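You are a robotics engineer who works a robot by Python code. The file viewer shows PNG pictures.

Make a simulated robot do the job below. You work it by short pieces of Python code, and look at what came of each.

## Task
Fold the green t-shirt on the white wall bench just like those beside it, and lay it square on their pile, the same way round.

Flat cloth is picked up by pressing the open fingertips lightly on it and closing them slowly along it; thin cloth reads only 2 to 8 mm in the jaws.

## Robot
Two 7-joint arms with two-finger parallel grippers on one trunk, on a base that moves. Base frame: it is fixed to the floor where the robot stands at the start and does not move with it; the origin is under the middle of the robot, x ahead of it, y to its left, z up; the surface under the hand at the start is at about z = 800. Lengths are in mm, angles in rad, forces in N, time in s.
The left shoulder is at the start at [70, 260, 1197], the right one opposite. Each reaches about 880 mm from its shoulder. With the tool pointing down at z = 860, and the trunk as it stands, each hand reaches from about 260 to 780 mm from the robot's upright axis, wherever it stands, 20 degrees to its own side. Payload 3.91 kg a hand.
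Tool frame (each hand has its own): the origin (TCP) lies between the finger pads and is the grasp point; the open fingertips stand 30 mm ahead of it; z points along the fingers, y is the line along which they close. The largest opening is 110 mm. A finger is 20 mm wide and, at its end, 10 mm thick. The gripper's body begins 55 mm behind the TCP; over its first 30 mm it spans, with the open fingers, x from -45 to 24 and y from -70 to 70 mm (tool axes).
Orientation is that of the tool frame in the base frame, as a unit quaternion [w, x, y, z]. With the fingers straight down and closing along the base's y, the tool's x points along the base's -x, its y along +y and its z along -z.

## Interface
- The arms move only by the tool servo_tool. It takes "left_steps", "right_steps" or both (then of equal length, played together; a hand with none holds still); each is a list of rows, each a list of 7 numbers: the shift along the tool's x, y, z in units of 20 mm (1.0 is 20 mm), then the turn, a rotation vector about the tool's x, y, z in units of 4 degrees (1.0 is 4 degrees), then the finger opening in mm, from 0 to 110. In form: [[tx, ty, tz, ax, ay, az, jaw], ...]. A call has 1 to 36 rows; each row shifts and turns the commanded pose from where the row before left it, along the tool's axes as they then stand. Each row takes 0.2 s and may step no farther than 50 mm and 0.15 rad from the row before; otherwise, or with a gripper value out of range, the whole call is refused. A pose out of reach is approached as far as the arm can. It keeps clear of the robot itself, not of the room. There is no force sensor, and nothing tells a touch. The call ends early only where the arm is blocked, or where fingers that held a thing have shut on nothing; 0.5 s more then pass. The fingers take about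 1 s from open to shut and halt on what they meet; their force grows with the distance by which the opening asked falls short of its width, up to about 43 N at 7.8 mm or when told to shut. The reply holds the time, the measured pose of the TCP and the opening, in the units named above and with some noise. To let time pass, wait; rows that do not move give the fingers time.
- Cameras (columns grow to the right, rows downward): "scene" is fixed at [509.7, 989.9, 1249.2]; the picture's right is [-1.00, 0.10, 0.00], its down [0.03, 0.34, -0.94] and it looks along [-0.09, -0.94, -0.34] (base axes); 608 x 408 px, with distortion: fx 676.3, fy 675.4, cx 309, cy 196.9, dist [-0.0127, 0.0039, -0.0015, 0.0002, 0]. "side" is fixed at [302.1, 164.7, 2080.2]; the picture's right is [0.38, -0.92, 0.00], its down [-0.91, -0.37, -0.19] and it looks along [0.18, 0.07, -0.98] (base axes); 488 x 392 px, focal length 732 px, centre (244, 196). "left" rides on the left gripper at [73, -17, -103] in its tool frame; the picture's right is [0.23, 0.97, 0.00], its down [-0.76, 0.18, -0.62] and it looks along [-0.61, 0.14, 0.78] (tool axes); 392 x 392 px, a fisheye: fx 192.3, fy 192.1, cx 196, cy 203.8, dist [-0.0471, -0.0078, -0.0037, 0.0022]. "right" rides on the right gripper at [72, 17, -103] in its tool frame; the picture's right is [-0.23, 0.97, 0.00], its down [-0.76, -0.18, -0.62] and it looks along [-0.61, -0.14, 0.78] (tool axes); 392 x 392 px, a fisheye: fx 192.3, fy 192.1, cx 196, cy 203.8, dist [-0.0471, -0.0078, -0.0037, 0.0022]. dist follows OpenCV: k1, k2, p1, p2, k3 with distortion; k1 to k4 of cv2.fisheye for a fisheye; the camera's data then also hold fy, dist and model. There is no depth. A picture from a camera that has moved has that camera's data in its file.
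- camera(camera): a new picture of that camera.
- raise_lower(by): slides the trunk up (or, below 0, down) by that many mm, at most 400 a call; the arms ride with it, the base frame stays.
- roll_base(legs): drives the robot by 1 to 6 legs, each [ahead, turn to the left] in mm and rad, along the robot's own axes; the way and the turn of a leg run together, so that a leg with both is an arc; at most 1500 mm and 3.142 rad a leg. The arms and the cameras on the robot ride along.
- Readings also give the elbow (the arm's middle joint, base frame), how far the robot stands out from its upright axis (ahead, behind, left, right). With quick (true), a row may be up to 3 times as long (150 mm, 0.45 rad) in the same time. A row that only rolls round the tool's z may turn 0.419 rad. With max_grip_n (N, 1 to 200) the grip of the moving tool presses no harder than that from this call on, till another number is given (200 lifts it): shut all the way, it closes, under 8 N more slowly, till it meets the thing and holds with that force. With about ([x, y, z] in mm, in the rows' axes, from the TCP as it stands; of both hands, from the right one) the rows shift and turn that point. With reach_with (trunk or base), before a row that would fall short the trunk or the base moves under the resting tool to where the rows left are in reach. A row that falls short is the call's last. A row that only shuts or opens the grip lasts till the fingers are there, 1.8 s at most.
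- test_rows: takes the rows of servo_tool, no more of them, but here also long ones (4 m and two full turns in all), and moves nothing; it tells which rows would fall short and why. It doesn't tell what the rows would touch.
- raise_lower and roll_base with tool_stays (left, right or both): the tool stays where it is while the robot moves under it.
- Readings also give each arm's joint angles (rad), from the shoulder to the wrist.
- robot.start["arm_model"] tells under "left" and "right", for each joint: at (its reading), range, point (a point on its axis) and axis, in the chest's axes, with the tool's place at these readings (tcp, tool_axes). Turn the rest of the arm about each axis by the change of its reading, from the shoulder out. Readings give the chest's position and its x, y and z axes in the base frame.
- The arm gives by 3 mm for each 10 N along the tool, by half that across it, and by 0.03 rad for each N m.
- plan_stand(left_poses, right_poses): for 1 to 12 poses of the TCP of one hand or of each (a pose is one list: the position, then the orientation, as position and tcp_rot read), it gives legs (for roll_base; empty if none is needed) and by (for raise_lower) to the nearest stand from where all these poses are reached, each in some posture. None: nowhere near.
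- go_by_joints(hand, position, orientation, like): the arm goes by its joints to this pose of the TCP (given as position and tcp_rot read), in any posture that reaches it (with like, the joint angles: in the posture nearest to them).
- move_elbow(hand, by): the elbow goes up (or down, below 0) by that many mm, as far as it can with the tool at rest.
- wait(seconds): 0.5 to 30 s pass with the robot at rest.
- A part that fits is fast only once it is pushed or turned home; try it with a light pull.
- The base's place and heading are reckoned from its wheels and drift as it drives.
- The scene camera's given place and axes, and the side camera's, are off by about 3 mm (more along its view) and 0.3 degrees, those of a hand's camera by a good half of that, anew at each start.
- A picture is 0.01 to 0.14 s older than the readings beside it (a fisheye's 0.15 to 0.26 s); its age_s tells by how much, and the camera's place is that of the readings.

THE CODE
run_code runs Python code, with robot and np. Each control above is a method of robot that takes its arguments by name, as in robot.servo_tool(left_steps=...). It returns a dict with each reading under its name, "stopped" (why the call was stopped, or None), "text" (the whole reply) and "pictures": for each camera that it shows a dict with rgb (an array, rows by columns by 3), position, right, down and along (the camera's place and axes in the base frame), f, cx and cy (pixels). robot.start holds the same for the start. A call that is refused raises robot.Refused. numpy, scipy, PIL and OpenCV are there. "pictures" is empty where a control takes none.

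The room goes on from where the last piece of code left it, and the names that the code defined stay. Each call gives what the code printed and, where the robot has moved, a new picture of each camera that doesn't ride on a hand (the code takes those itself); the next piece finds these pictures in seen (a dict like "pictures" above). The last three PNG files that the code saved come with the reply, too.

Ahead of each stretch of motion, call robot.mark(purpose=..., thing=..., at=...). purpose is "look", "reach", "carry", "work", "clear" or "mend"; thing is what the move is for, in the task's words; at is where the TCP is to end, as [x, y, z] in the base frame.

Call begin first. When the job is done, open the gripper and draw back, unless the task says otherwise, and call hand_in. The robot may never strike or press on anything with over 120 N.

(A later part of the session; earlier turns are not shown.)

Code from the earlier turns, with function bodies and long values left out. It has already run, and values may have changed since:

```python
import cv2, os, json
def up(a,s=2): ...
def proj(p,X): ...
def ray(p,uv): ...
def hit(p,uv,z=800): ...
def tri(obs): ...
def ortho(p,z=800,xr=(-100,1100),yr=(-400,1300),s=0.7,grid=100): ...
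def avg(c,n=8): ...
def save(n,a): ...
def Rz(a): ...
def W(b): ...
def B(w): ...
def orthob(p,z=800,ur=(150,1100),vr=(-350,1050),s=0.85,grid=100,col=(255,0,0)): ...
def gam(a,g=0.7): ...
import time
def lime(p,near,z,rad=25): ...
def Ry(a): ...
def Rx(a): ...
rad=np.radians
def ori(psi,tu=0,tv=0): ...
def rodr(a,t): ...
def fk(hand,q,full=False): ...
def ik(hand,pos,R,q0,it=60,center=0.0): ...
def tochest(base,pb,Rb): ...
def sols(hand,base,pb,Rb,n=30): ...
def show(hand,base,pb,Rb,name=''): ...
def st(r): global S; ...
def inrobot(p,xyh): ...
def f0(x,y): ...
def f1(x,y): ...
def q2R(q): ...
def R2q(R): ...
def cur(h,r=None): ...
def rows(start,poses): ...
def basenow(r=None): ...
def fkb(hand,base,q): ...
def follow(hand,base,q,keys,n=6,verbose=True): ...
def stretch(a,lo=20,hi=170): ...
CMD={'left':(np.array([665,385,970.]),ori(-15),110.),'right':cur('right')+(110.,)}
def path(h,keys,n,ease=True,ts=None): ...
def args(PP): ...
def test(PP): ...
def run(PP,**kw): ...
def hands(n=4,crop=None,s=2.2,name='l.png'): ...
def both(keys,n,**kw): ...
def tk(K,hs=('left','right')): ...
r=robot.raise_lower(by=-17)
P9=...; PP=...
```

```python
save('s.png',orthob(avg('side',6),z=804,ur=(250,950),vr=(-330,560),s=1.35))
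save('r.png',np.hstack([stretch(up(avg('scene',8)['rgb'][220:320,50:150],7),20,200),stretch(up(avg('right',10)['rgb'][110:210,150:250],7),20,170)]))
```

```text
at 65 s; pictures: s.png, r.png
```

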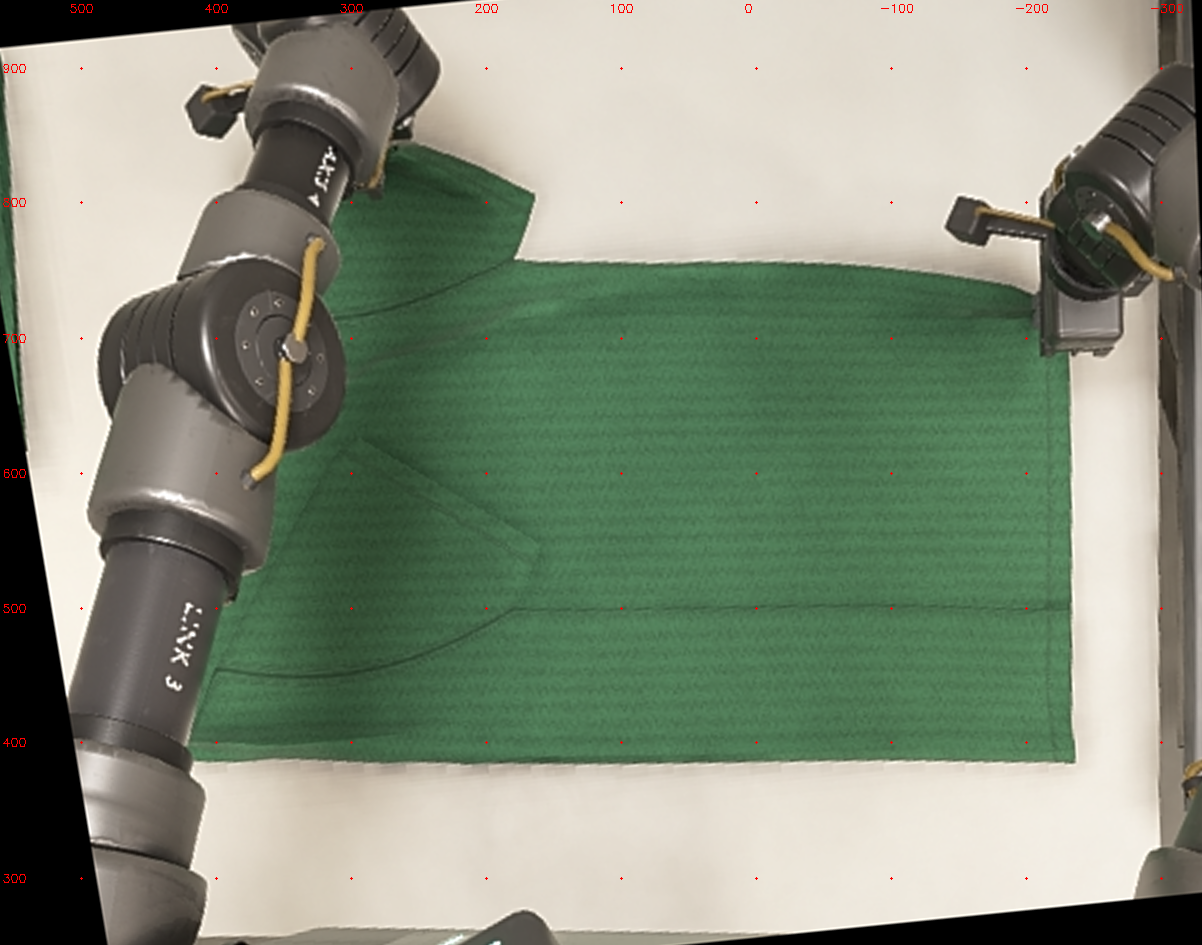

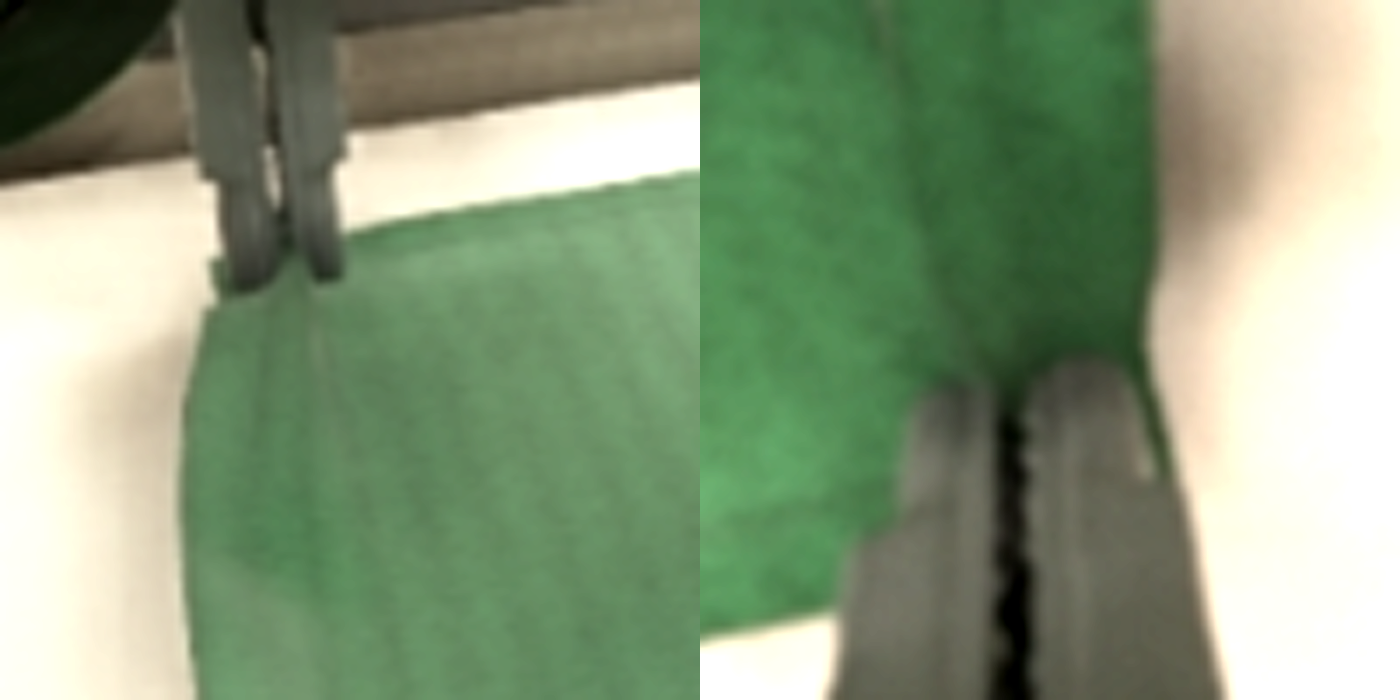

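```python
robot.mark(purpose='work',thing='green t-shirt',at=W([478,290,845]).round().tolist())
def arc2(h,th):
    r,v,z0,z1={'left':(170,290,833,816),'right':(61,-213.5,832,813)}[h]
    t=22*np.clip((th-40)/140,0,1); R=ori(-90,t)
    tip=np.array([661+r*np.cos(rad(th)),v,(z0-30)+(z1-z0+30)*th/180+0.86*r*np.sin(rad(th))])
    return (tip-30*R[:,2],R,0.)
def easeS(n,a=0.22):
    g=np.linspace(0,1,401); vel=np.clip(np.minimum(g,1-g)/a,0.15,1); c=np.r_[0,np.cumsum((vel[1:]+vel[:-1])/2)]; return np.interp(np.arange(1,n+1)/n,g,c/c[-1])
A1={h:[arc2(h,t) for t in 100*easeS(13)] for h in CMD}; A2={h:[arc2(h,t) for t in 100+80*easeS(13)] for h in CMD}
if test({h:A1[h]+A2[h] for h in CMD}):
    run(A1); P10=hands(s=2)
    save('s.png',orthob(avg('side',6),z=804,ur=(250,950),vr=(-330,560),s=1.35))
```

```text
left_steps 26 max step 29.8 mm 0.027 rad
right_steps 26 max step 11.3 mm 0.027 rad
every row is in reach
t 67.8 stopped None base [149.1 104.3] -0.8 chest z 1267.7
  left [627.  290.4 983.1] jaw 3.9 el [ 566.  509. 1328.] q [ 1.78  0.49 -1.97  2.09 -1.22 -0.15  1.59]
  right [ 646.1 -213.2  889.8] jaw 2.1 el [ 505. -404. 1250.] q [ 1.55  0.76 -1.99  1.88 -1.08 -0.28 -2.08]
   left err [ 0.4  0.4 -0.7] [0.1 0.1 0.1]
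   right err [0.6 0.3 0.4] [ 0.1  0.1 -0. ]
at 71 s; pictures: scene, side, l.png, s.png
```

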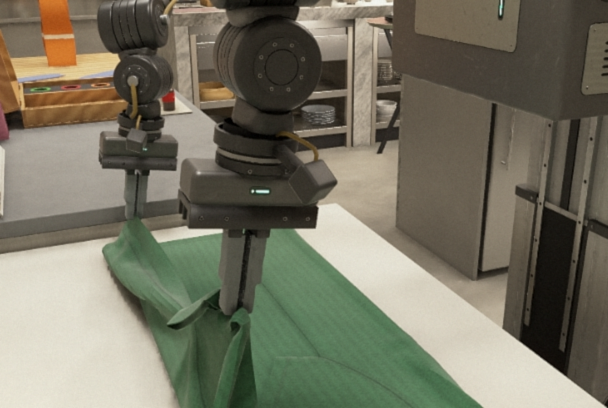

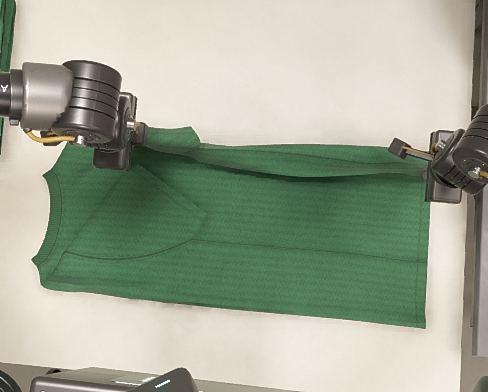

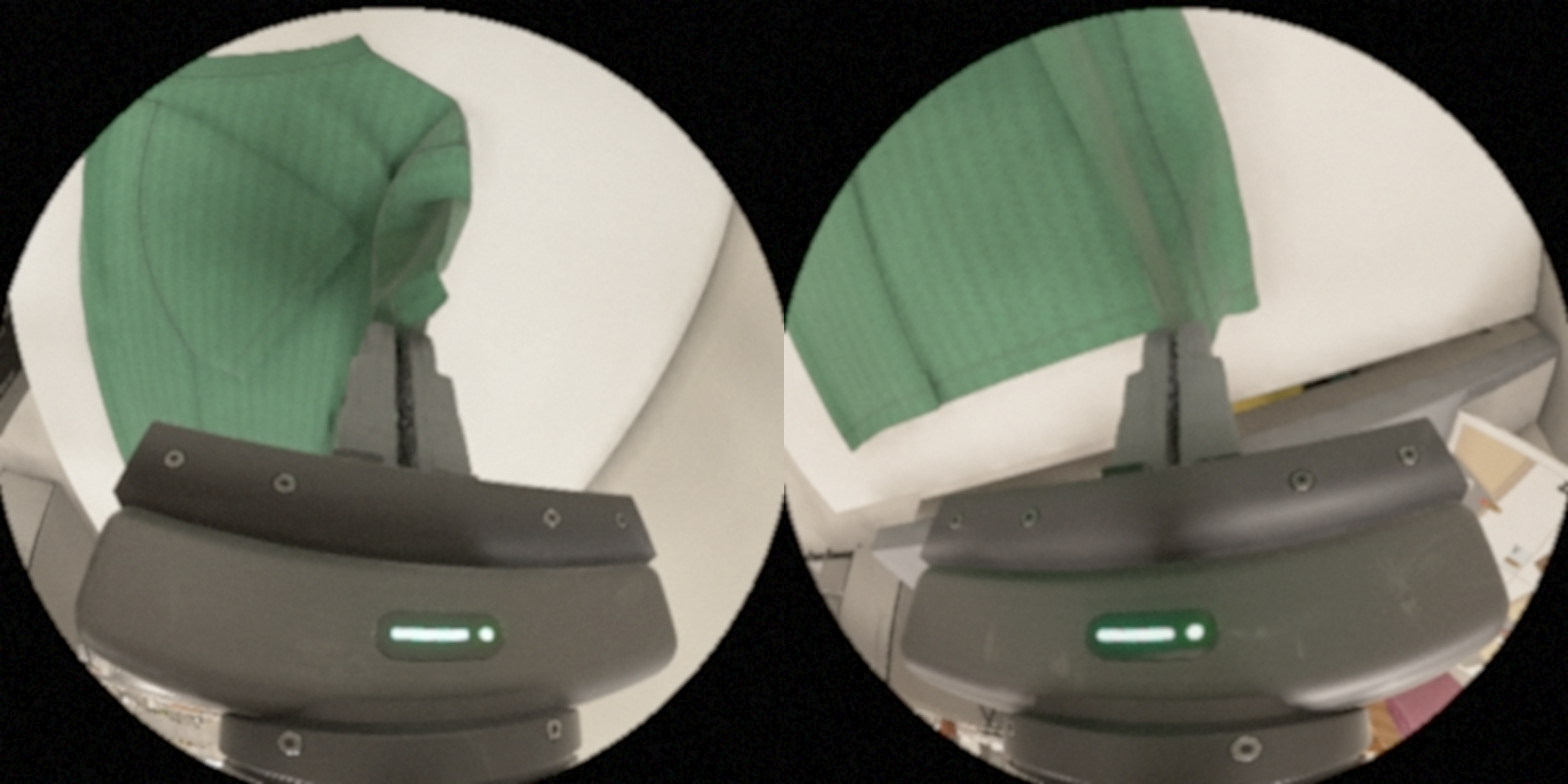

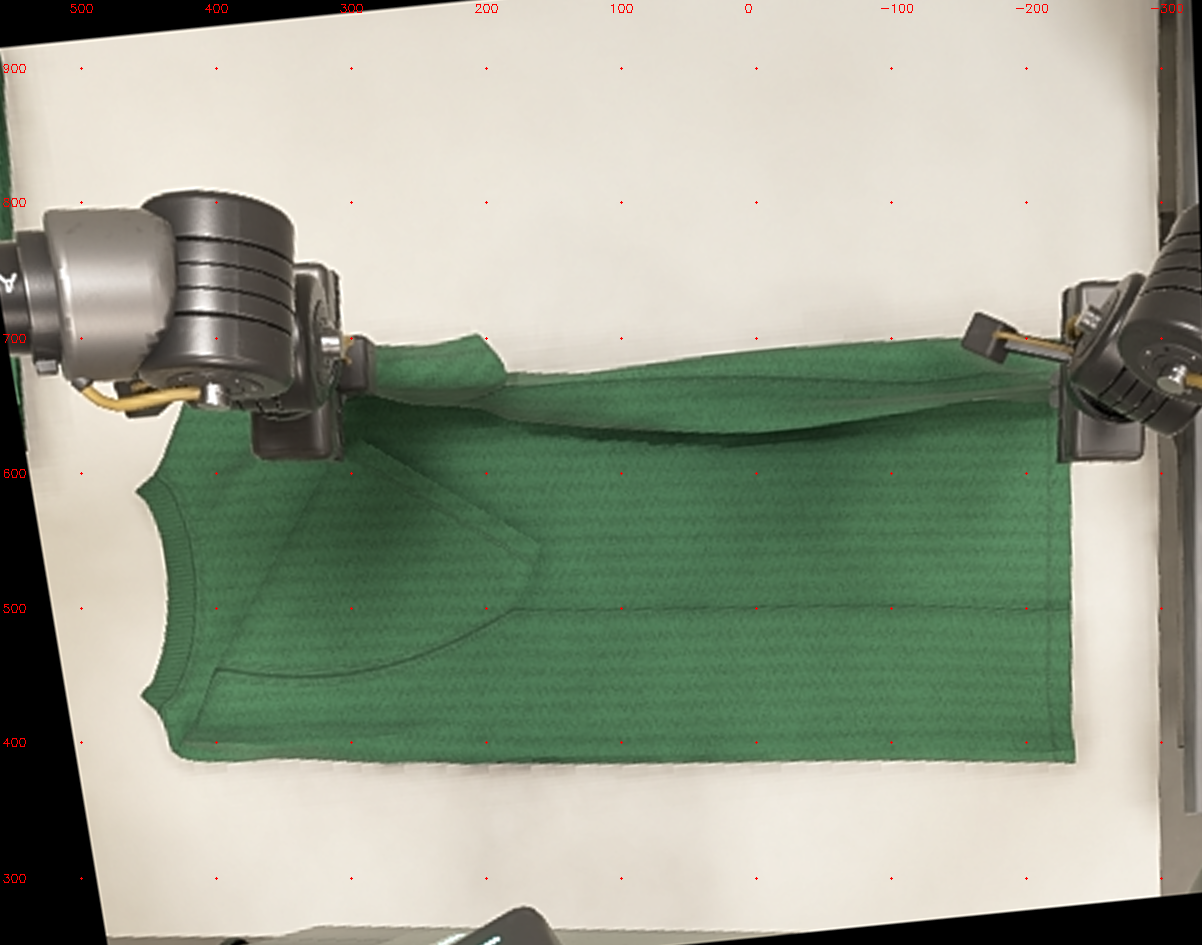

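```python
sc=avg('scene',10); rr=avg('right',12)
save('r.png',np.hstack([stretch(up(sc['rgb'][190:330,85:225],5),20,200),stretch(up(rr['rgb'][80:220,140:280],5),20,170)]))
save('l.png',stretch(up(sc['rgb'][260:408,130:290],6),20,200))
t=tri([(sc,np.array([103,247.])),(rr,np.array([237,152.]))]); print(B(t[0]),t[1])
```

```text
[ 701.28524354 -227.42705881  814.00142696] [array([0.3, 0. ]), array([0.3, 0. ])]
at 72 s; pictures: r.png, l.png
```

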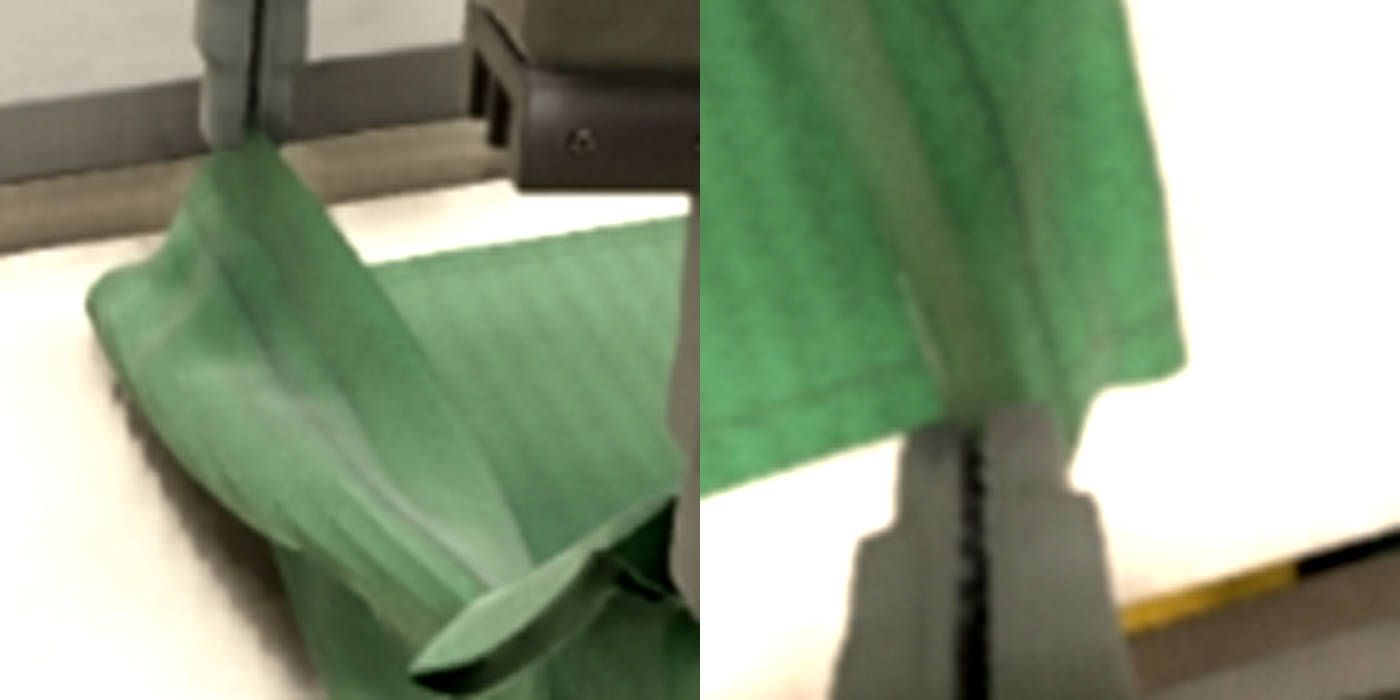

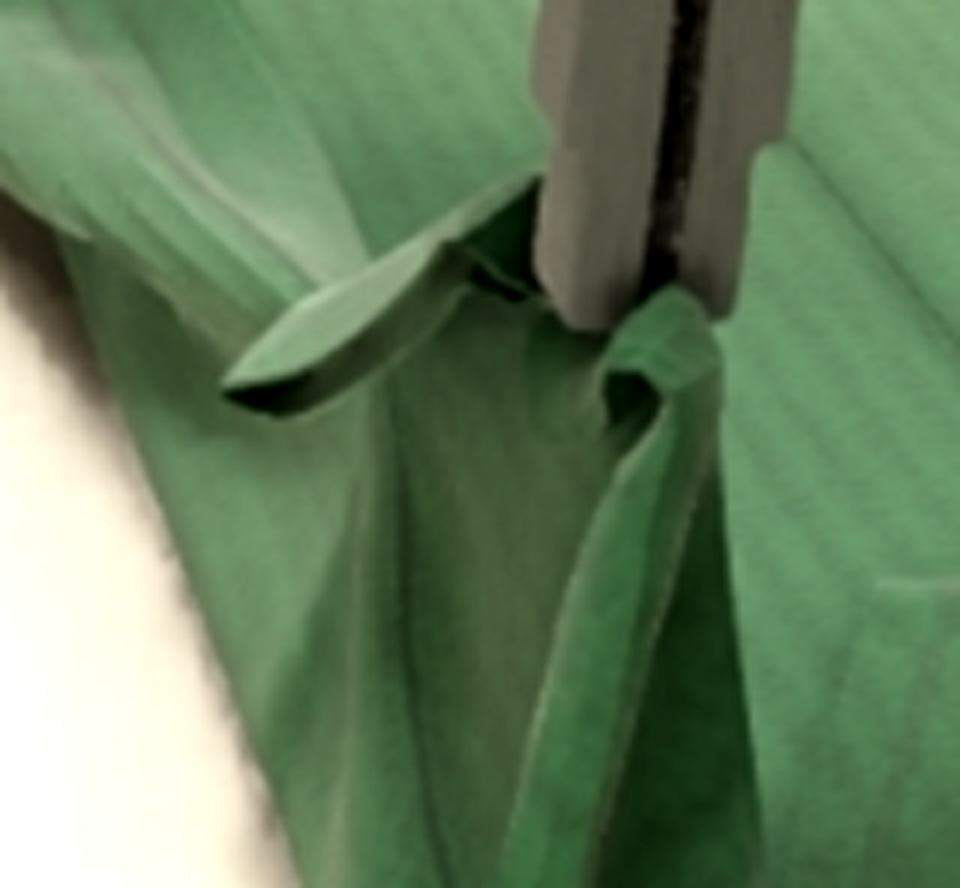

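```python
sd=avg('side',12)
o=orthob(sd,z=804,ur=(590,730),vr=(-260,260),s=2.6,grid=20); save('s.png',stretch(o,20,200))
im=np.ascontiguousarray(stretch(up(sc['rgb'][200:340,85:225],8),20,200))
def px(X): return tuple(int(round(c)) for c in (proj(sc,X)-[85,200]+.44)*8)
for (u,v),col in [((700,-150),(255,0,0)),((669,-150),(255,255,0)),((646,-150),(0,0,255)),((688,0),(255,0,0)),((672,0),(255,255,0)),((630,0),(0,0,255)),((677,120),(255,0,0)),((635,120),(0,0,255))]:
    X0=W([u,v,804]); d=(sd['position']-X0)/(sd['position'][2]-804)
    for z in range(804,905,10):
        c=px(X0+d*(z-804)); cv2.circle(im,c,2 if (z-804)%50 else 5,col,-1)
    cv2.putText(im,str(v),px(X0),0,0.5,col,1)
save('r.png',im)
```

```text
at 72 s; pictures: s.png, r.png
```

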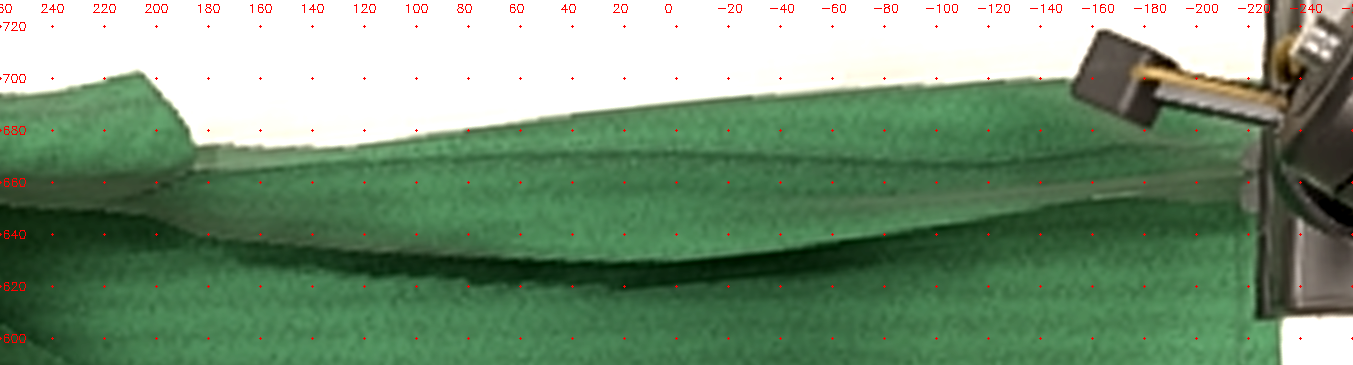

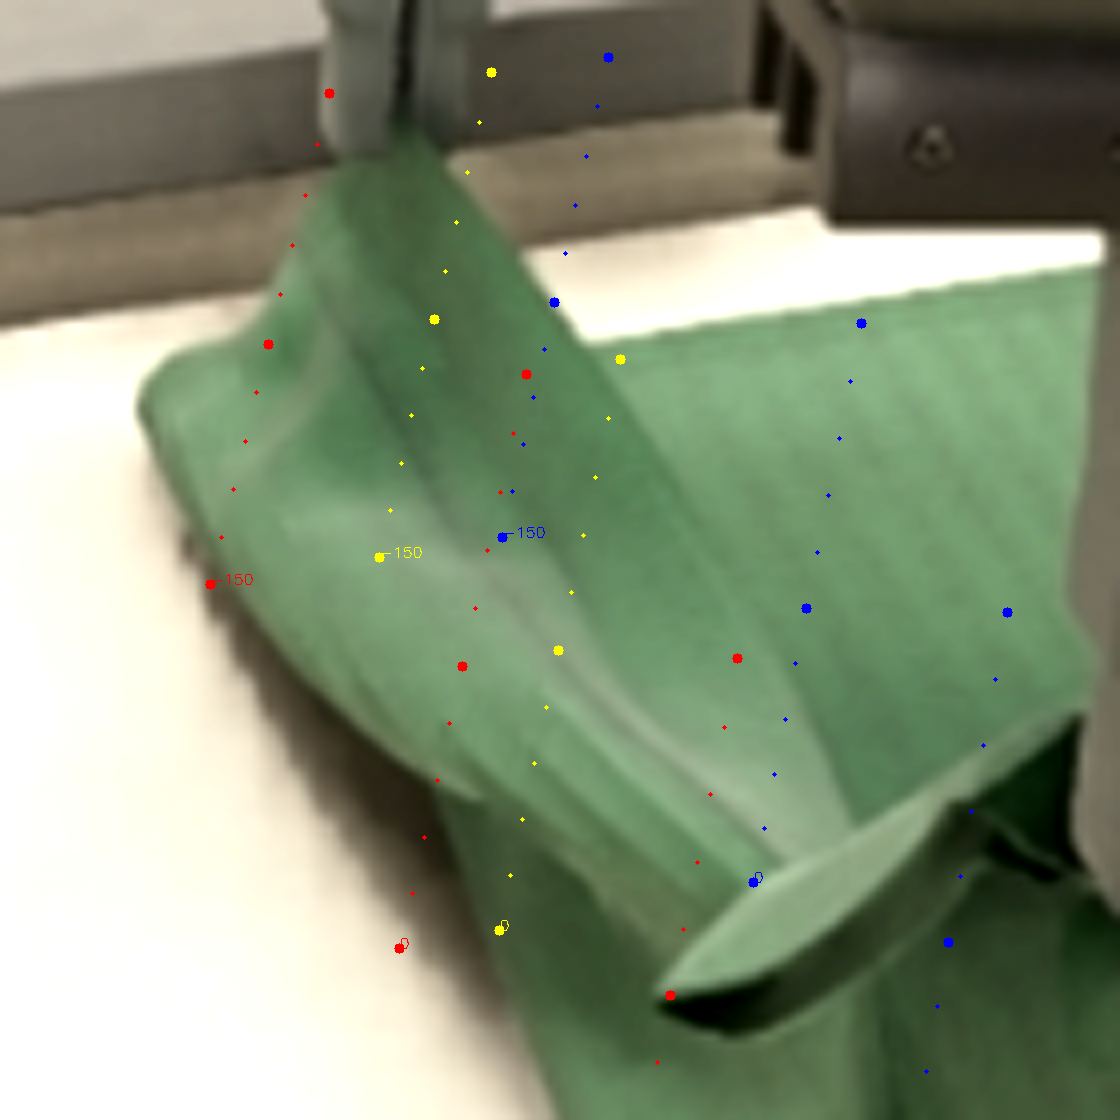

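```python
robot.mark(purpose='mend',thing='green t-shirt',at=W([724,-213,836]).round().tolist())
s=easeS(10)
PP={'left':[arc2('left',t) for t in 100-72*s],'right':[arc2('right',t) for t in 100-96*s]}
PP['left']+= [PP['left'][-1]]*4
PP['right']+=[(np.array([725,-213.5,837.]),ori(-90),30),(np.array([728,-213,840.]),ori(-90),56),(np.array([732,-212,847.]),ori(-90),66),(np.array([734,-211,852.]),ori(-90),66)]
if test(PP):
    run(PP); P10=hands(s=2)
    sc=avg('scene',8)
    save('r.png',np.hstack([stretch(up(sc['rgb'][200:340,30:170],5),20,200),gam(orthob(P10['right'],z=803,ur=(580,860),vr=(-320,-80),s=2.5,grid=50))]))
    save('s.png',orthob(avg('side',6),z=804,ur=(250,950),vr=(-330,560),s=1.35))
```

```text
left_steps 14 max step 27.9 mm 0.025 rad
right_steps 14 max step 14.0 mm 0.034 rad
every row is in reach
t 75.1 stopped None base [149.1 104.3] -0.8 chest z 1268.2
  left [811.6 289.7 903.1] jaw 3.9 el [ 600.  378. 1251.] q [ 1.57  0.13 -2.15  0.85 -1.1   0.37  0.82]
  right [ 734.4 -211.1  851.6] jaw 65.8 el [ 555. -322. 1225.] q [ 1.48  0.5  -2.01  1.25 -1.08  0.08 -2.37]
   left err [ 0.5 -0.3 -0.6] [-0.1 -0.1 -0.2]
   right err [ 0.4 -0.1 -0.4] [ 0.2 -0.   0.1]
at 76 s; pictures: scene, side, l.png, r.png, s.png
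```

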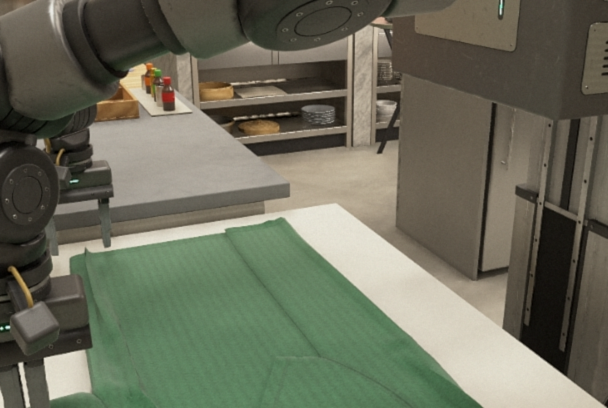

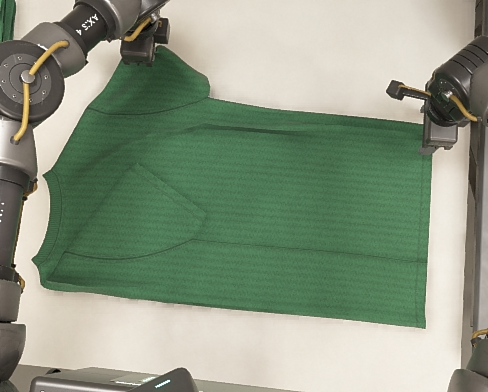

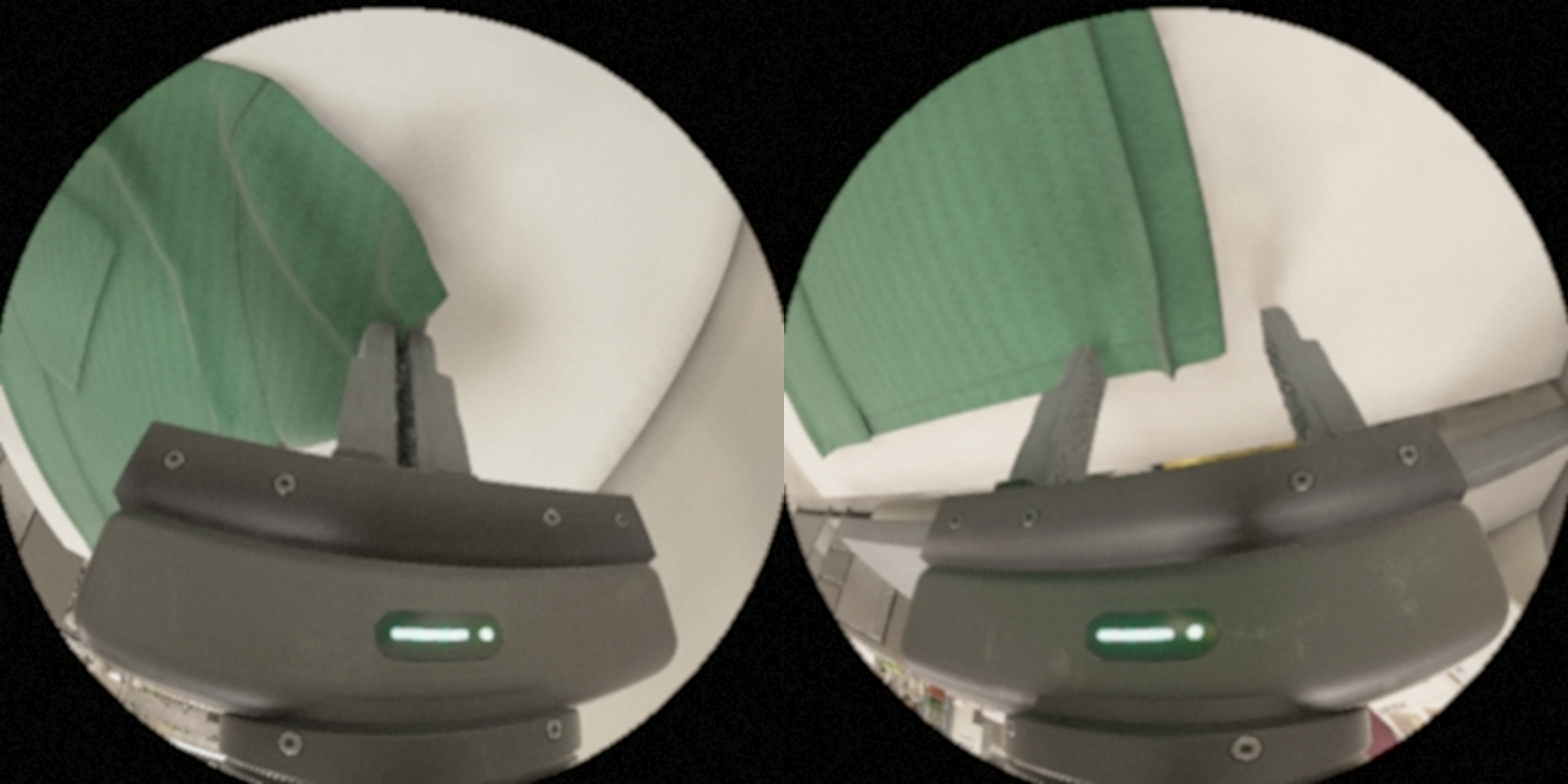

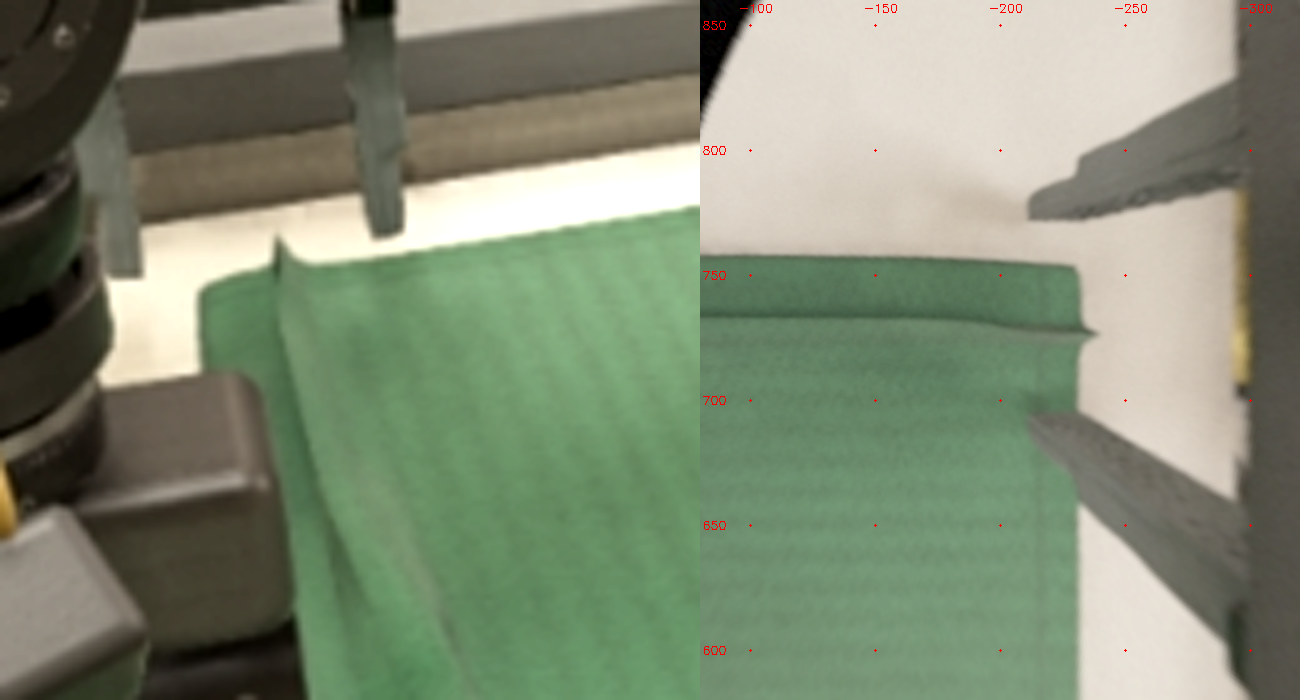

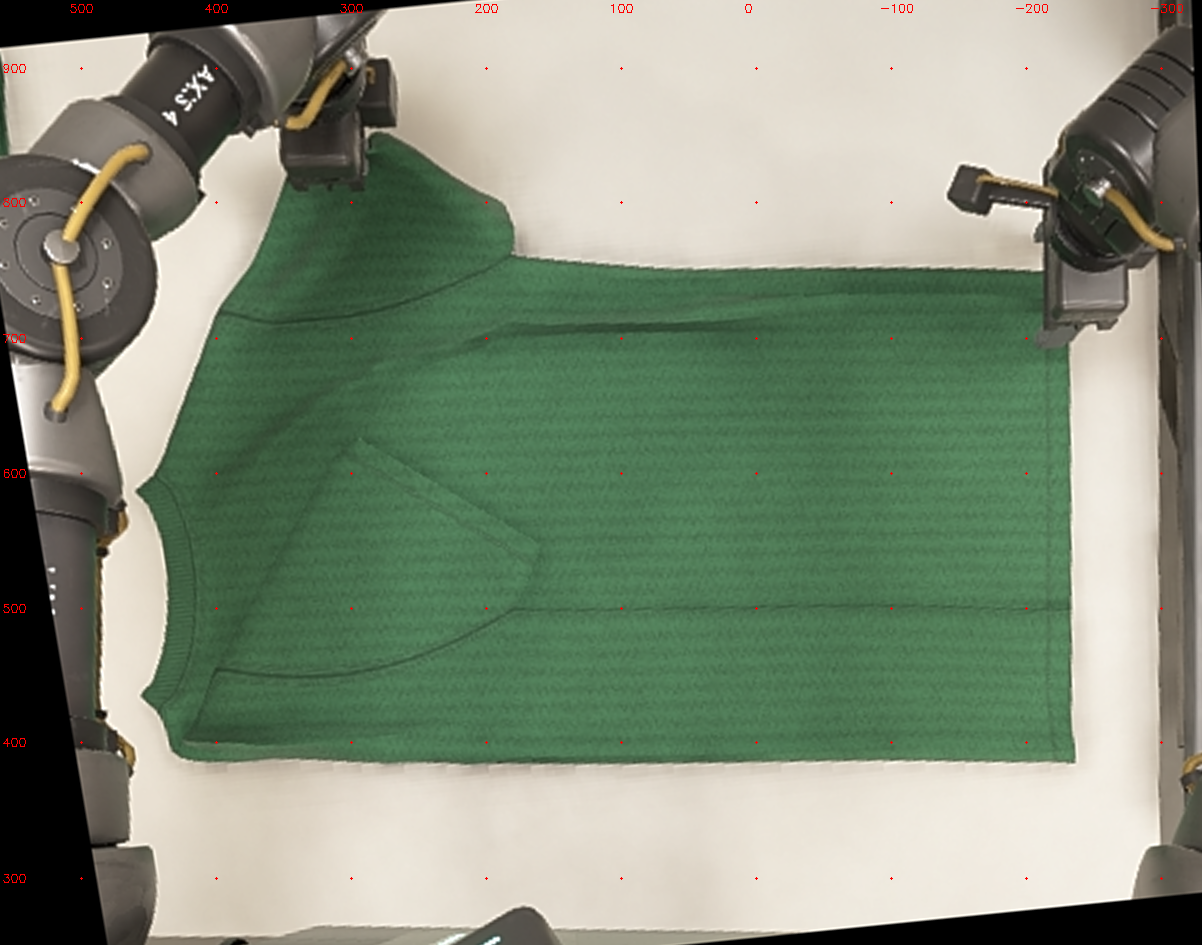

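```python
PP={'right':path('right',[((727,-212,828.5),ori(-90,-1.5),62)],5)}
run(PP)
PP={'right':[CMD['right'][:2]+(j,) for j in [57,52,47,42,37,32,27,22,17,13,0]]}
run(PP)
rr=avg('right',8); sc=avg('scene',8)
save('r.png',np.hstack([stretch(up(sc['rgb'][200:340,30:170],5),20,200),stretch(up(rr['rgb'][80:220,140:280],5),20,170)]))
save('s.png',orthob(avg('side',6),z=804,ur=(250,950),vr=(-330,560),s=1.35))
```

```text
t 77.9 stopped None base [149.1 104.3] -0.8 chest z 1268.3
  left [811.4 290.2 903.1] jaw 3.9 el [ 600.  378. 1251.] q [ 1.57  0.13 -2.15  0.85 -1.1   0.37  0.82]
  right [ 727.3 -211.9  830.4] jaw 61.6 el [ 556. -317. 1211.] q [ 1.44  0.49 -2.02  1.21 -1.06  0.09 -2.39]
   right err [0.3 0.1 1.9] [ 0.2 -0.1 -0. ]
t 87.1 stopped None base [149.1 104.3] -0.8 chest z 1268.2
  left [811.  290.2 903.4] jaw 3.9 el [ 600.  378. 1251.] q [ 1.57  0.13 -2.15  0.85 -1.1   0.37  0.82]
  right [ 727.2 -211.4  831.1] jaw 5.2 el [ 556. -316. 1211.] q [ 1.44  0.48 -2.03  1.21 -1.07  0.09 -2.39]
   right err [0.2 0.6 2.6] [-0.  -0.1  0.2]
at 90 s; pictures: scene, side, r.png, s.png
```

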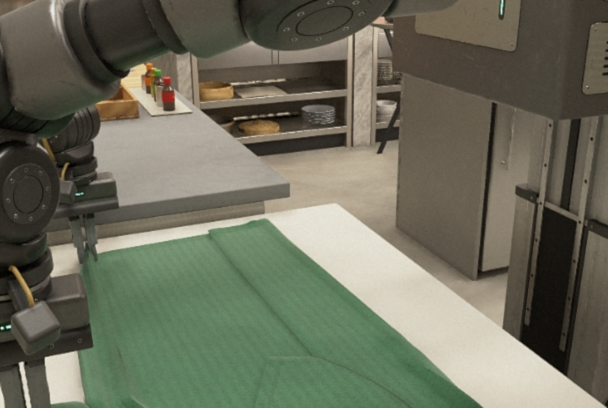

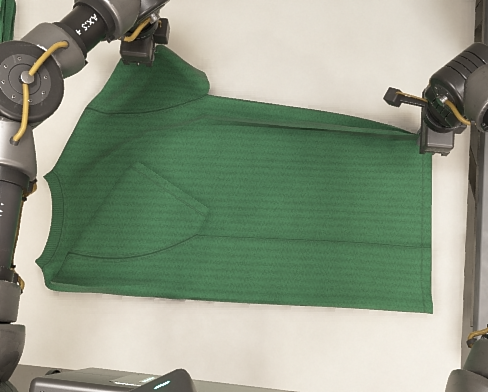

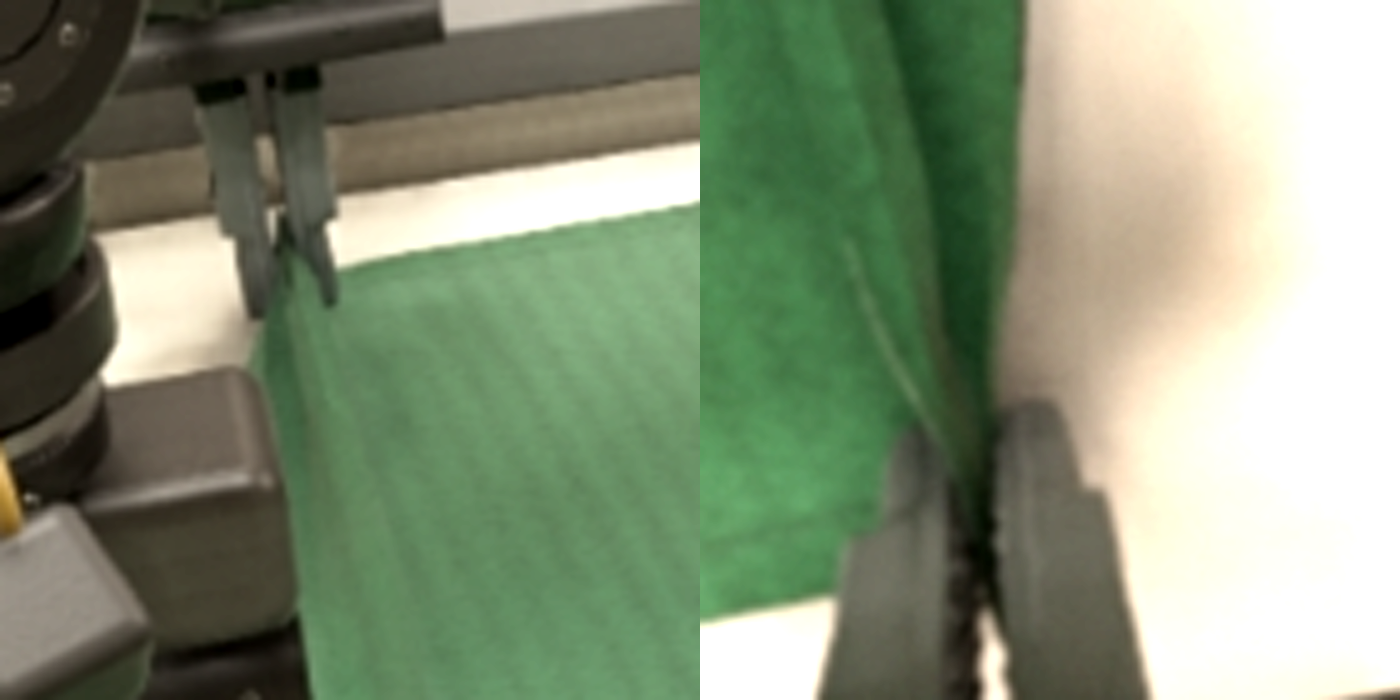

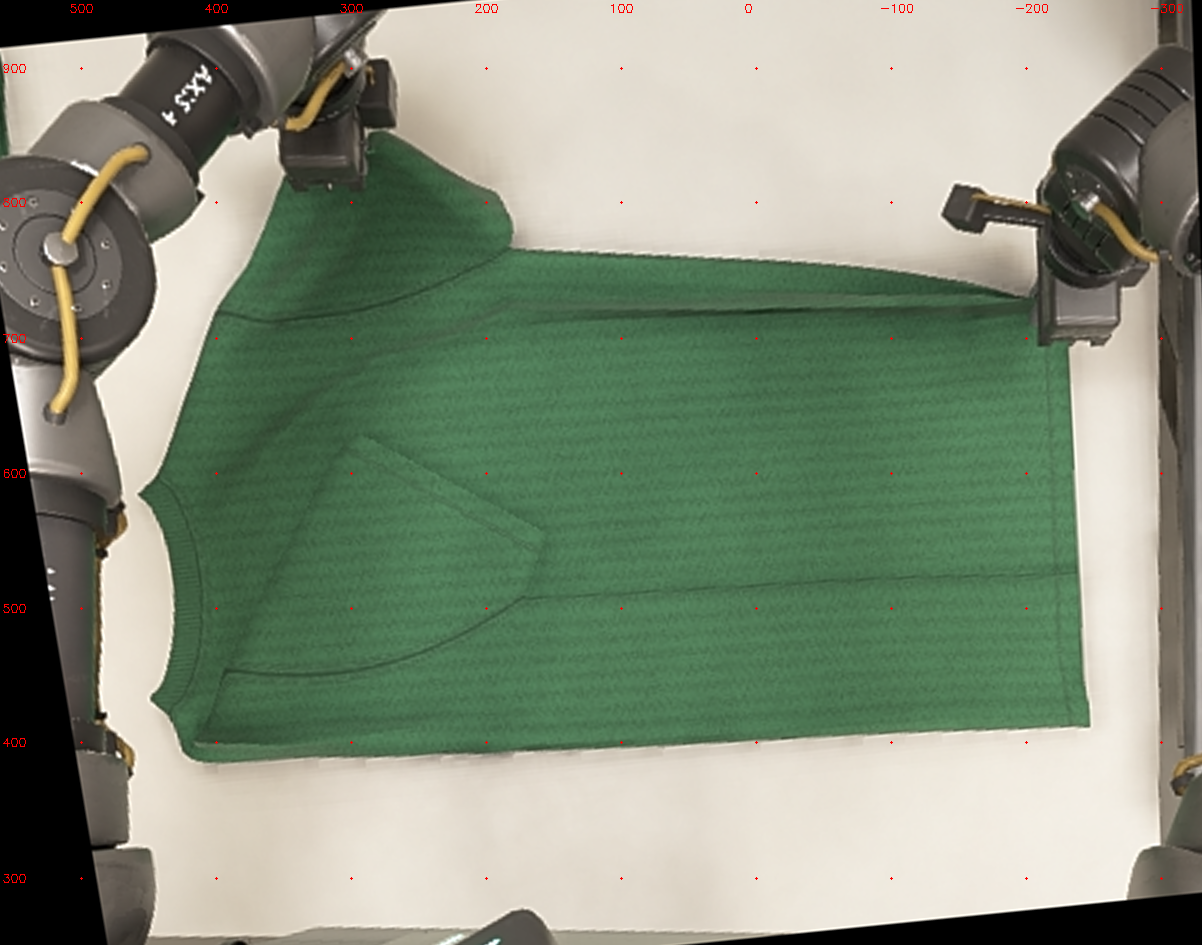

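```python
robot.mark(purpose='work',thing='green t-shirt',at=W([484,280,845]).round().tolist())
def arc3(h,th):
    c,r,v0,v1,z0,z1,k={'left':(663,169,291,280,803,817,0.88),'right':(685,41,-212,-216,801,814,0.95)}[h]
    t=22*np.clip((th-40)/140,0,1); R=ori(-90,t)
    tip=np.array([c+r*np.cos(rad(th)),v0+(v1-v0)*(1-np.cos(rad(th)))/2,z0+(z1-z0)*th/180+k*r*np.sin(rad(th))])
    return (tip-30*R[:,2],R,0.)
s=easeS(22,0.15)
PP={'left':[arc3('left',t) for t in 28+152*s],'right':[arc3('right',t) for t in 180*s**0.9]}
print(PP['left'][0][0],PP['right'][0][0])
if test(PP):
    run(PP); P10=hands(s=2)
    save('s.png',orthob(avg('side',6),z=804,ur=(250,950),vr=(-330,560),s=1.35))
```

```text
[810.04968858 290.28564075 908.59267978] [ 725.94871689 -212.00250161  833.15450945]
left_steps 22 max step 24.6 mm 0.022 rad
right_steps 22 max step 8.1 mm 0.027 rad
every row is in reach
t 94.4 stopped None base [149.1 104.3] -0.8 chest z 1268.1
  left [483.2 279.5 843.4] jaw 3.9 el [ 595.  332. 1206.] q [ 1.47 -0.01 -2.51  2.38 -1.29 -0.98  2.5 ]
  right [ 632.5 -215.7  841.7] jaw 5.2 el [ 482. -422. 1207.] q [ 1.4   0.83 -2.03  1.96 -0.83 -0.65 -2.18]
   left err [ 0.4 -0.5 -1.4] [ 0.1  0.1 -0. ]
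   right err [-0.2  0.3 -0.1] [ 0.   0.  -0.2]
at 95 s; pictures: scene, side, l.png, s.png
```

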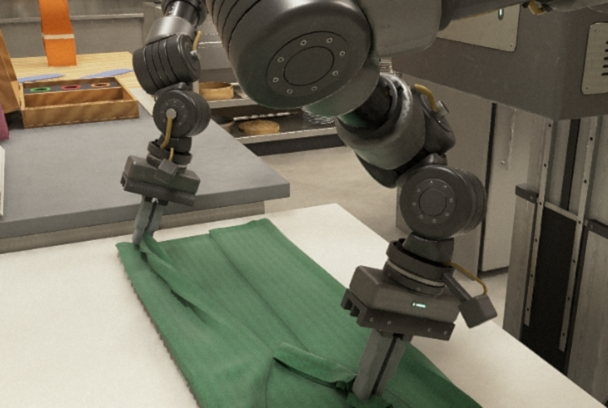

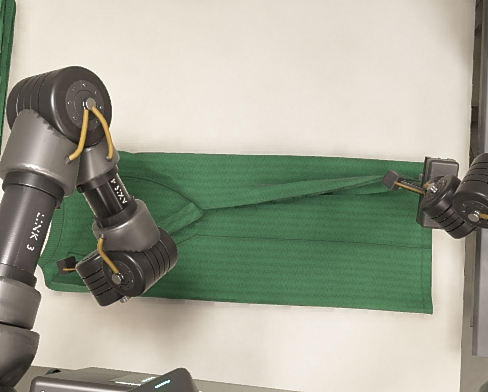

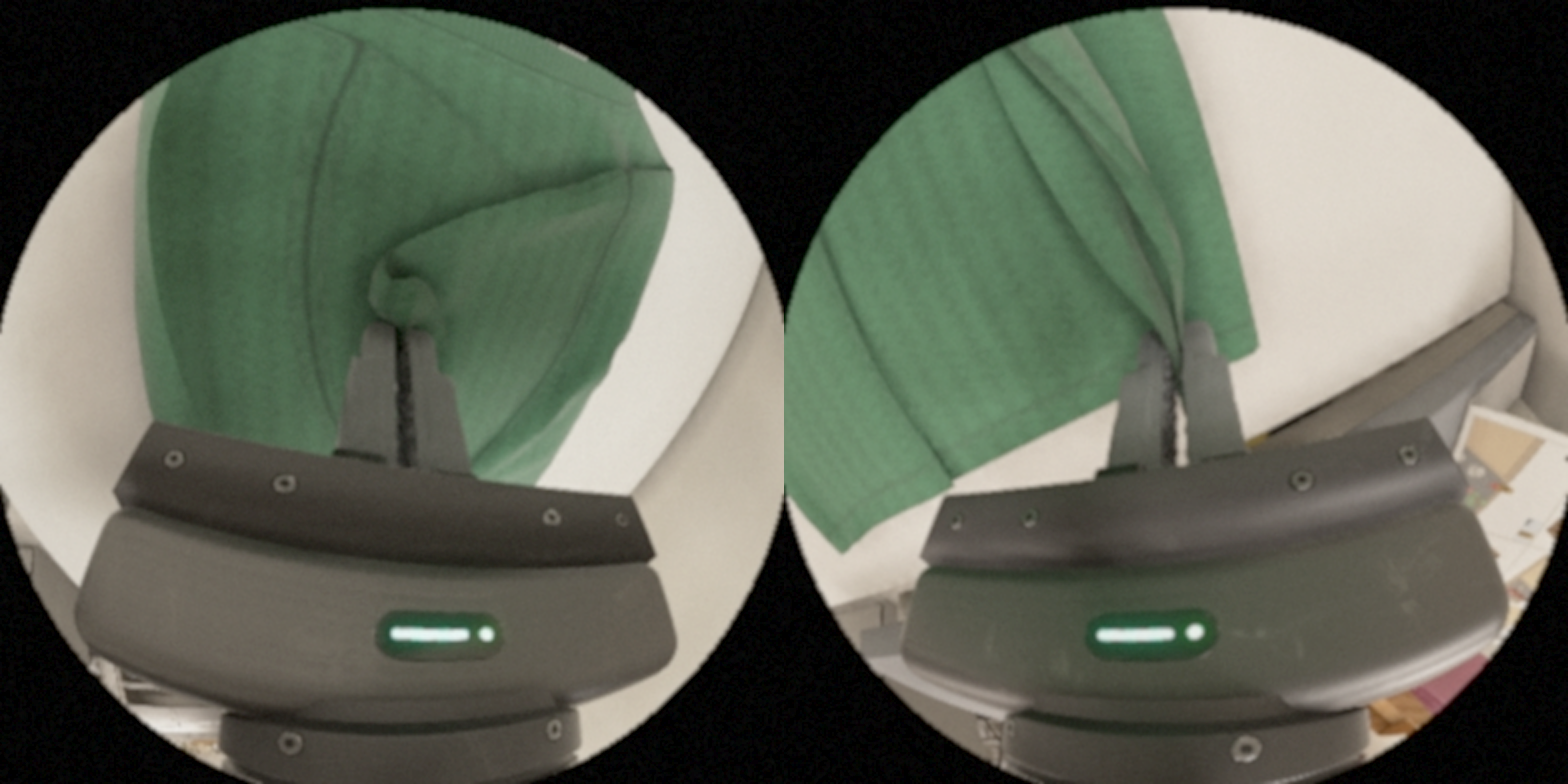

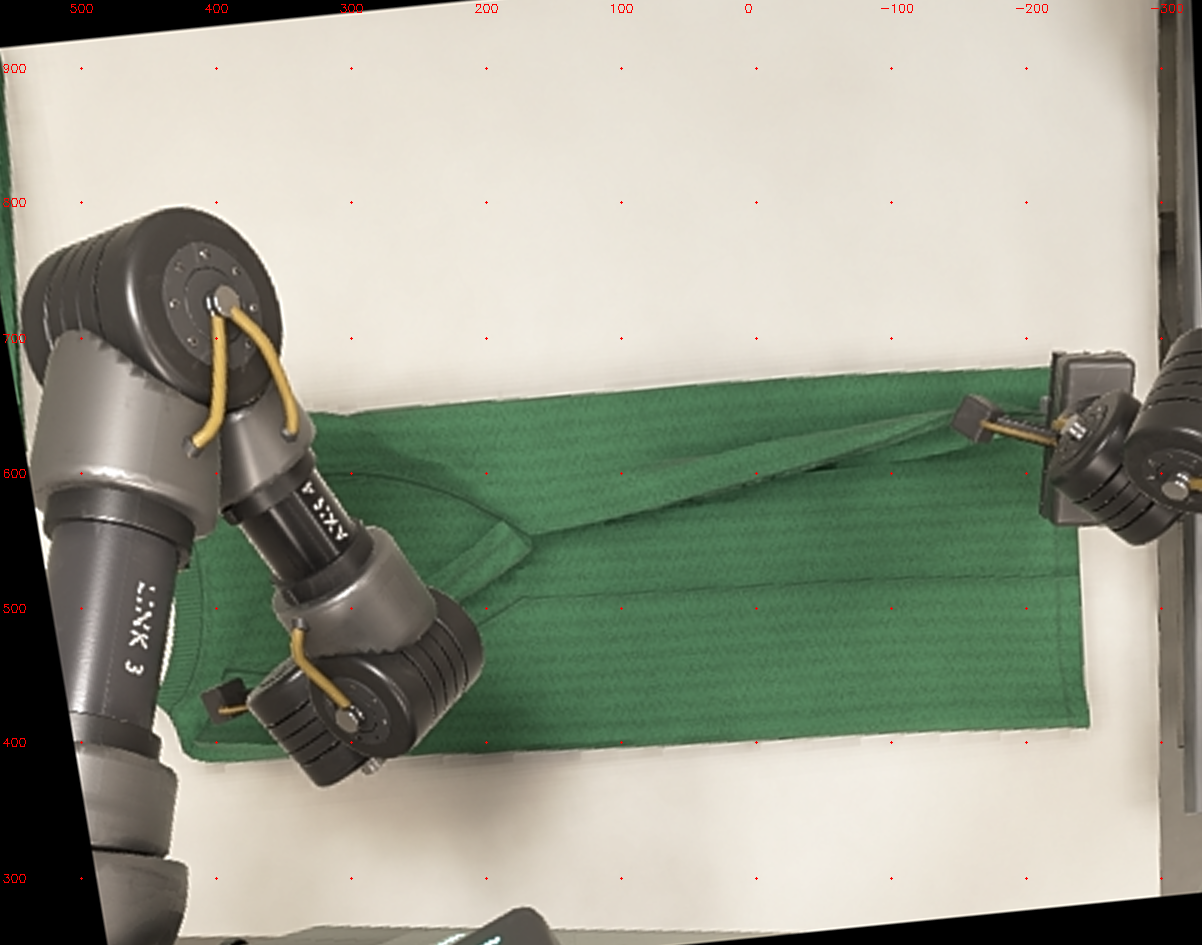

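```python
robot.mark(purpose='clear',thing='green t-shirt',at=W([470,300,960]).round().tolist())
pl,pr=CMD['left'][0],CMD['right'][0]
PP={'left':[(pl+[-4,0,2],ori(-90,21),22),(pl+[-10,0,6],ori(-90,19),44),(pl+[-14,0,16],ori(-90,16),60),(pl+[-14,4,36],ori(-90,12),70),(pl+[-10,10,60],ori(-90,8),70),(pl+[-6,18,80],ori(-90,4),70)],
    'right':[(pr+[-4,0,2],ori(-90,21),22),(pr+[-10,0,6],ori(-90,19),44),(pr+[-14,0,16],ori(-90,16),60),(pr+[-14,0,36],ori(-90,12),70),(pr+[-12,0,60],ori(-90,8),70),(pr+[-8,0,80],ori(-90,4),70)]}
if test(PP):
    run(PP); time.sleep(1); P11=hands(s=2)
    save('s.png',orthob(avg('side',6),z=806,ur=(250,950),vr=(-330,560),s=1.35))
```

```text
left_steps 6 max step 25.1 mm 0.070 rad
right_steps 6 max step 24.1 mm 0.070 rad
every row is in reach
t 96.9 stopped None base [149.1 104.3] -0.8 chest z 1268.0
  left [477.5 298.4 923.2] jaw 69.7 el [ 585.  462. 1303.] q [ 1.72  0.35 -2.24  2.49 -1.09 -0.45  2.02]
  right [ 625.  -214.9  920.7] jaw 70.2 el [ 503. -408. 1271.] q [ 1.62  0.78 -1.97  1.94 -1.18 -0.16 -2.02]
   left err [ 0.7  0.4 -1.6] [-0.1 -0.2 -0. ]
   right err [ 0.3  1.1 -1.1] [ 0.2 -0.1 -0.1]
at 97 s; pictures: scene, side, l.png, s.png
```

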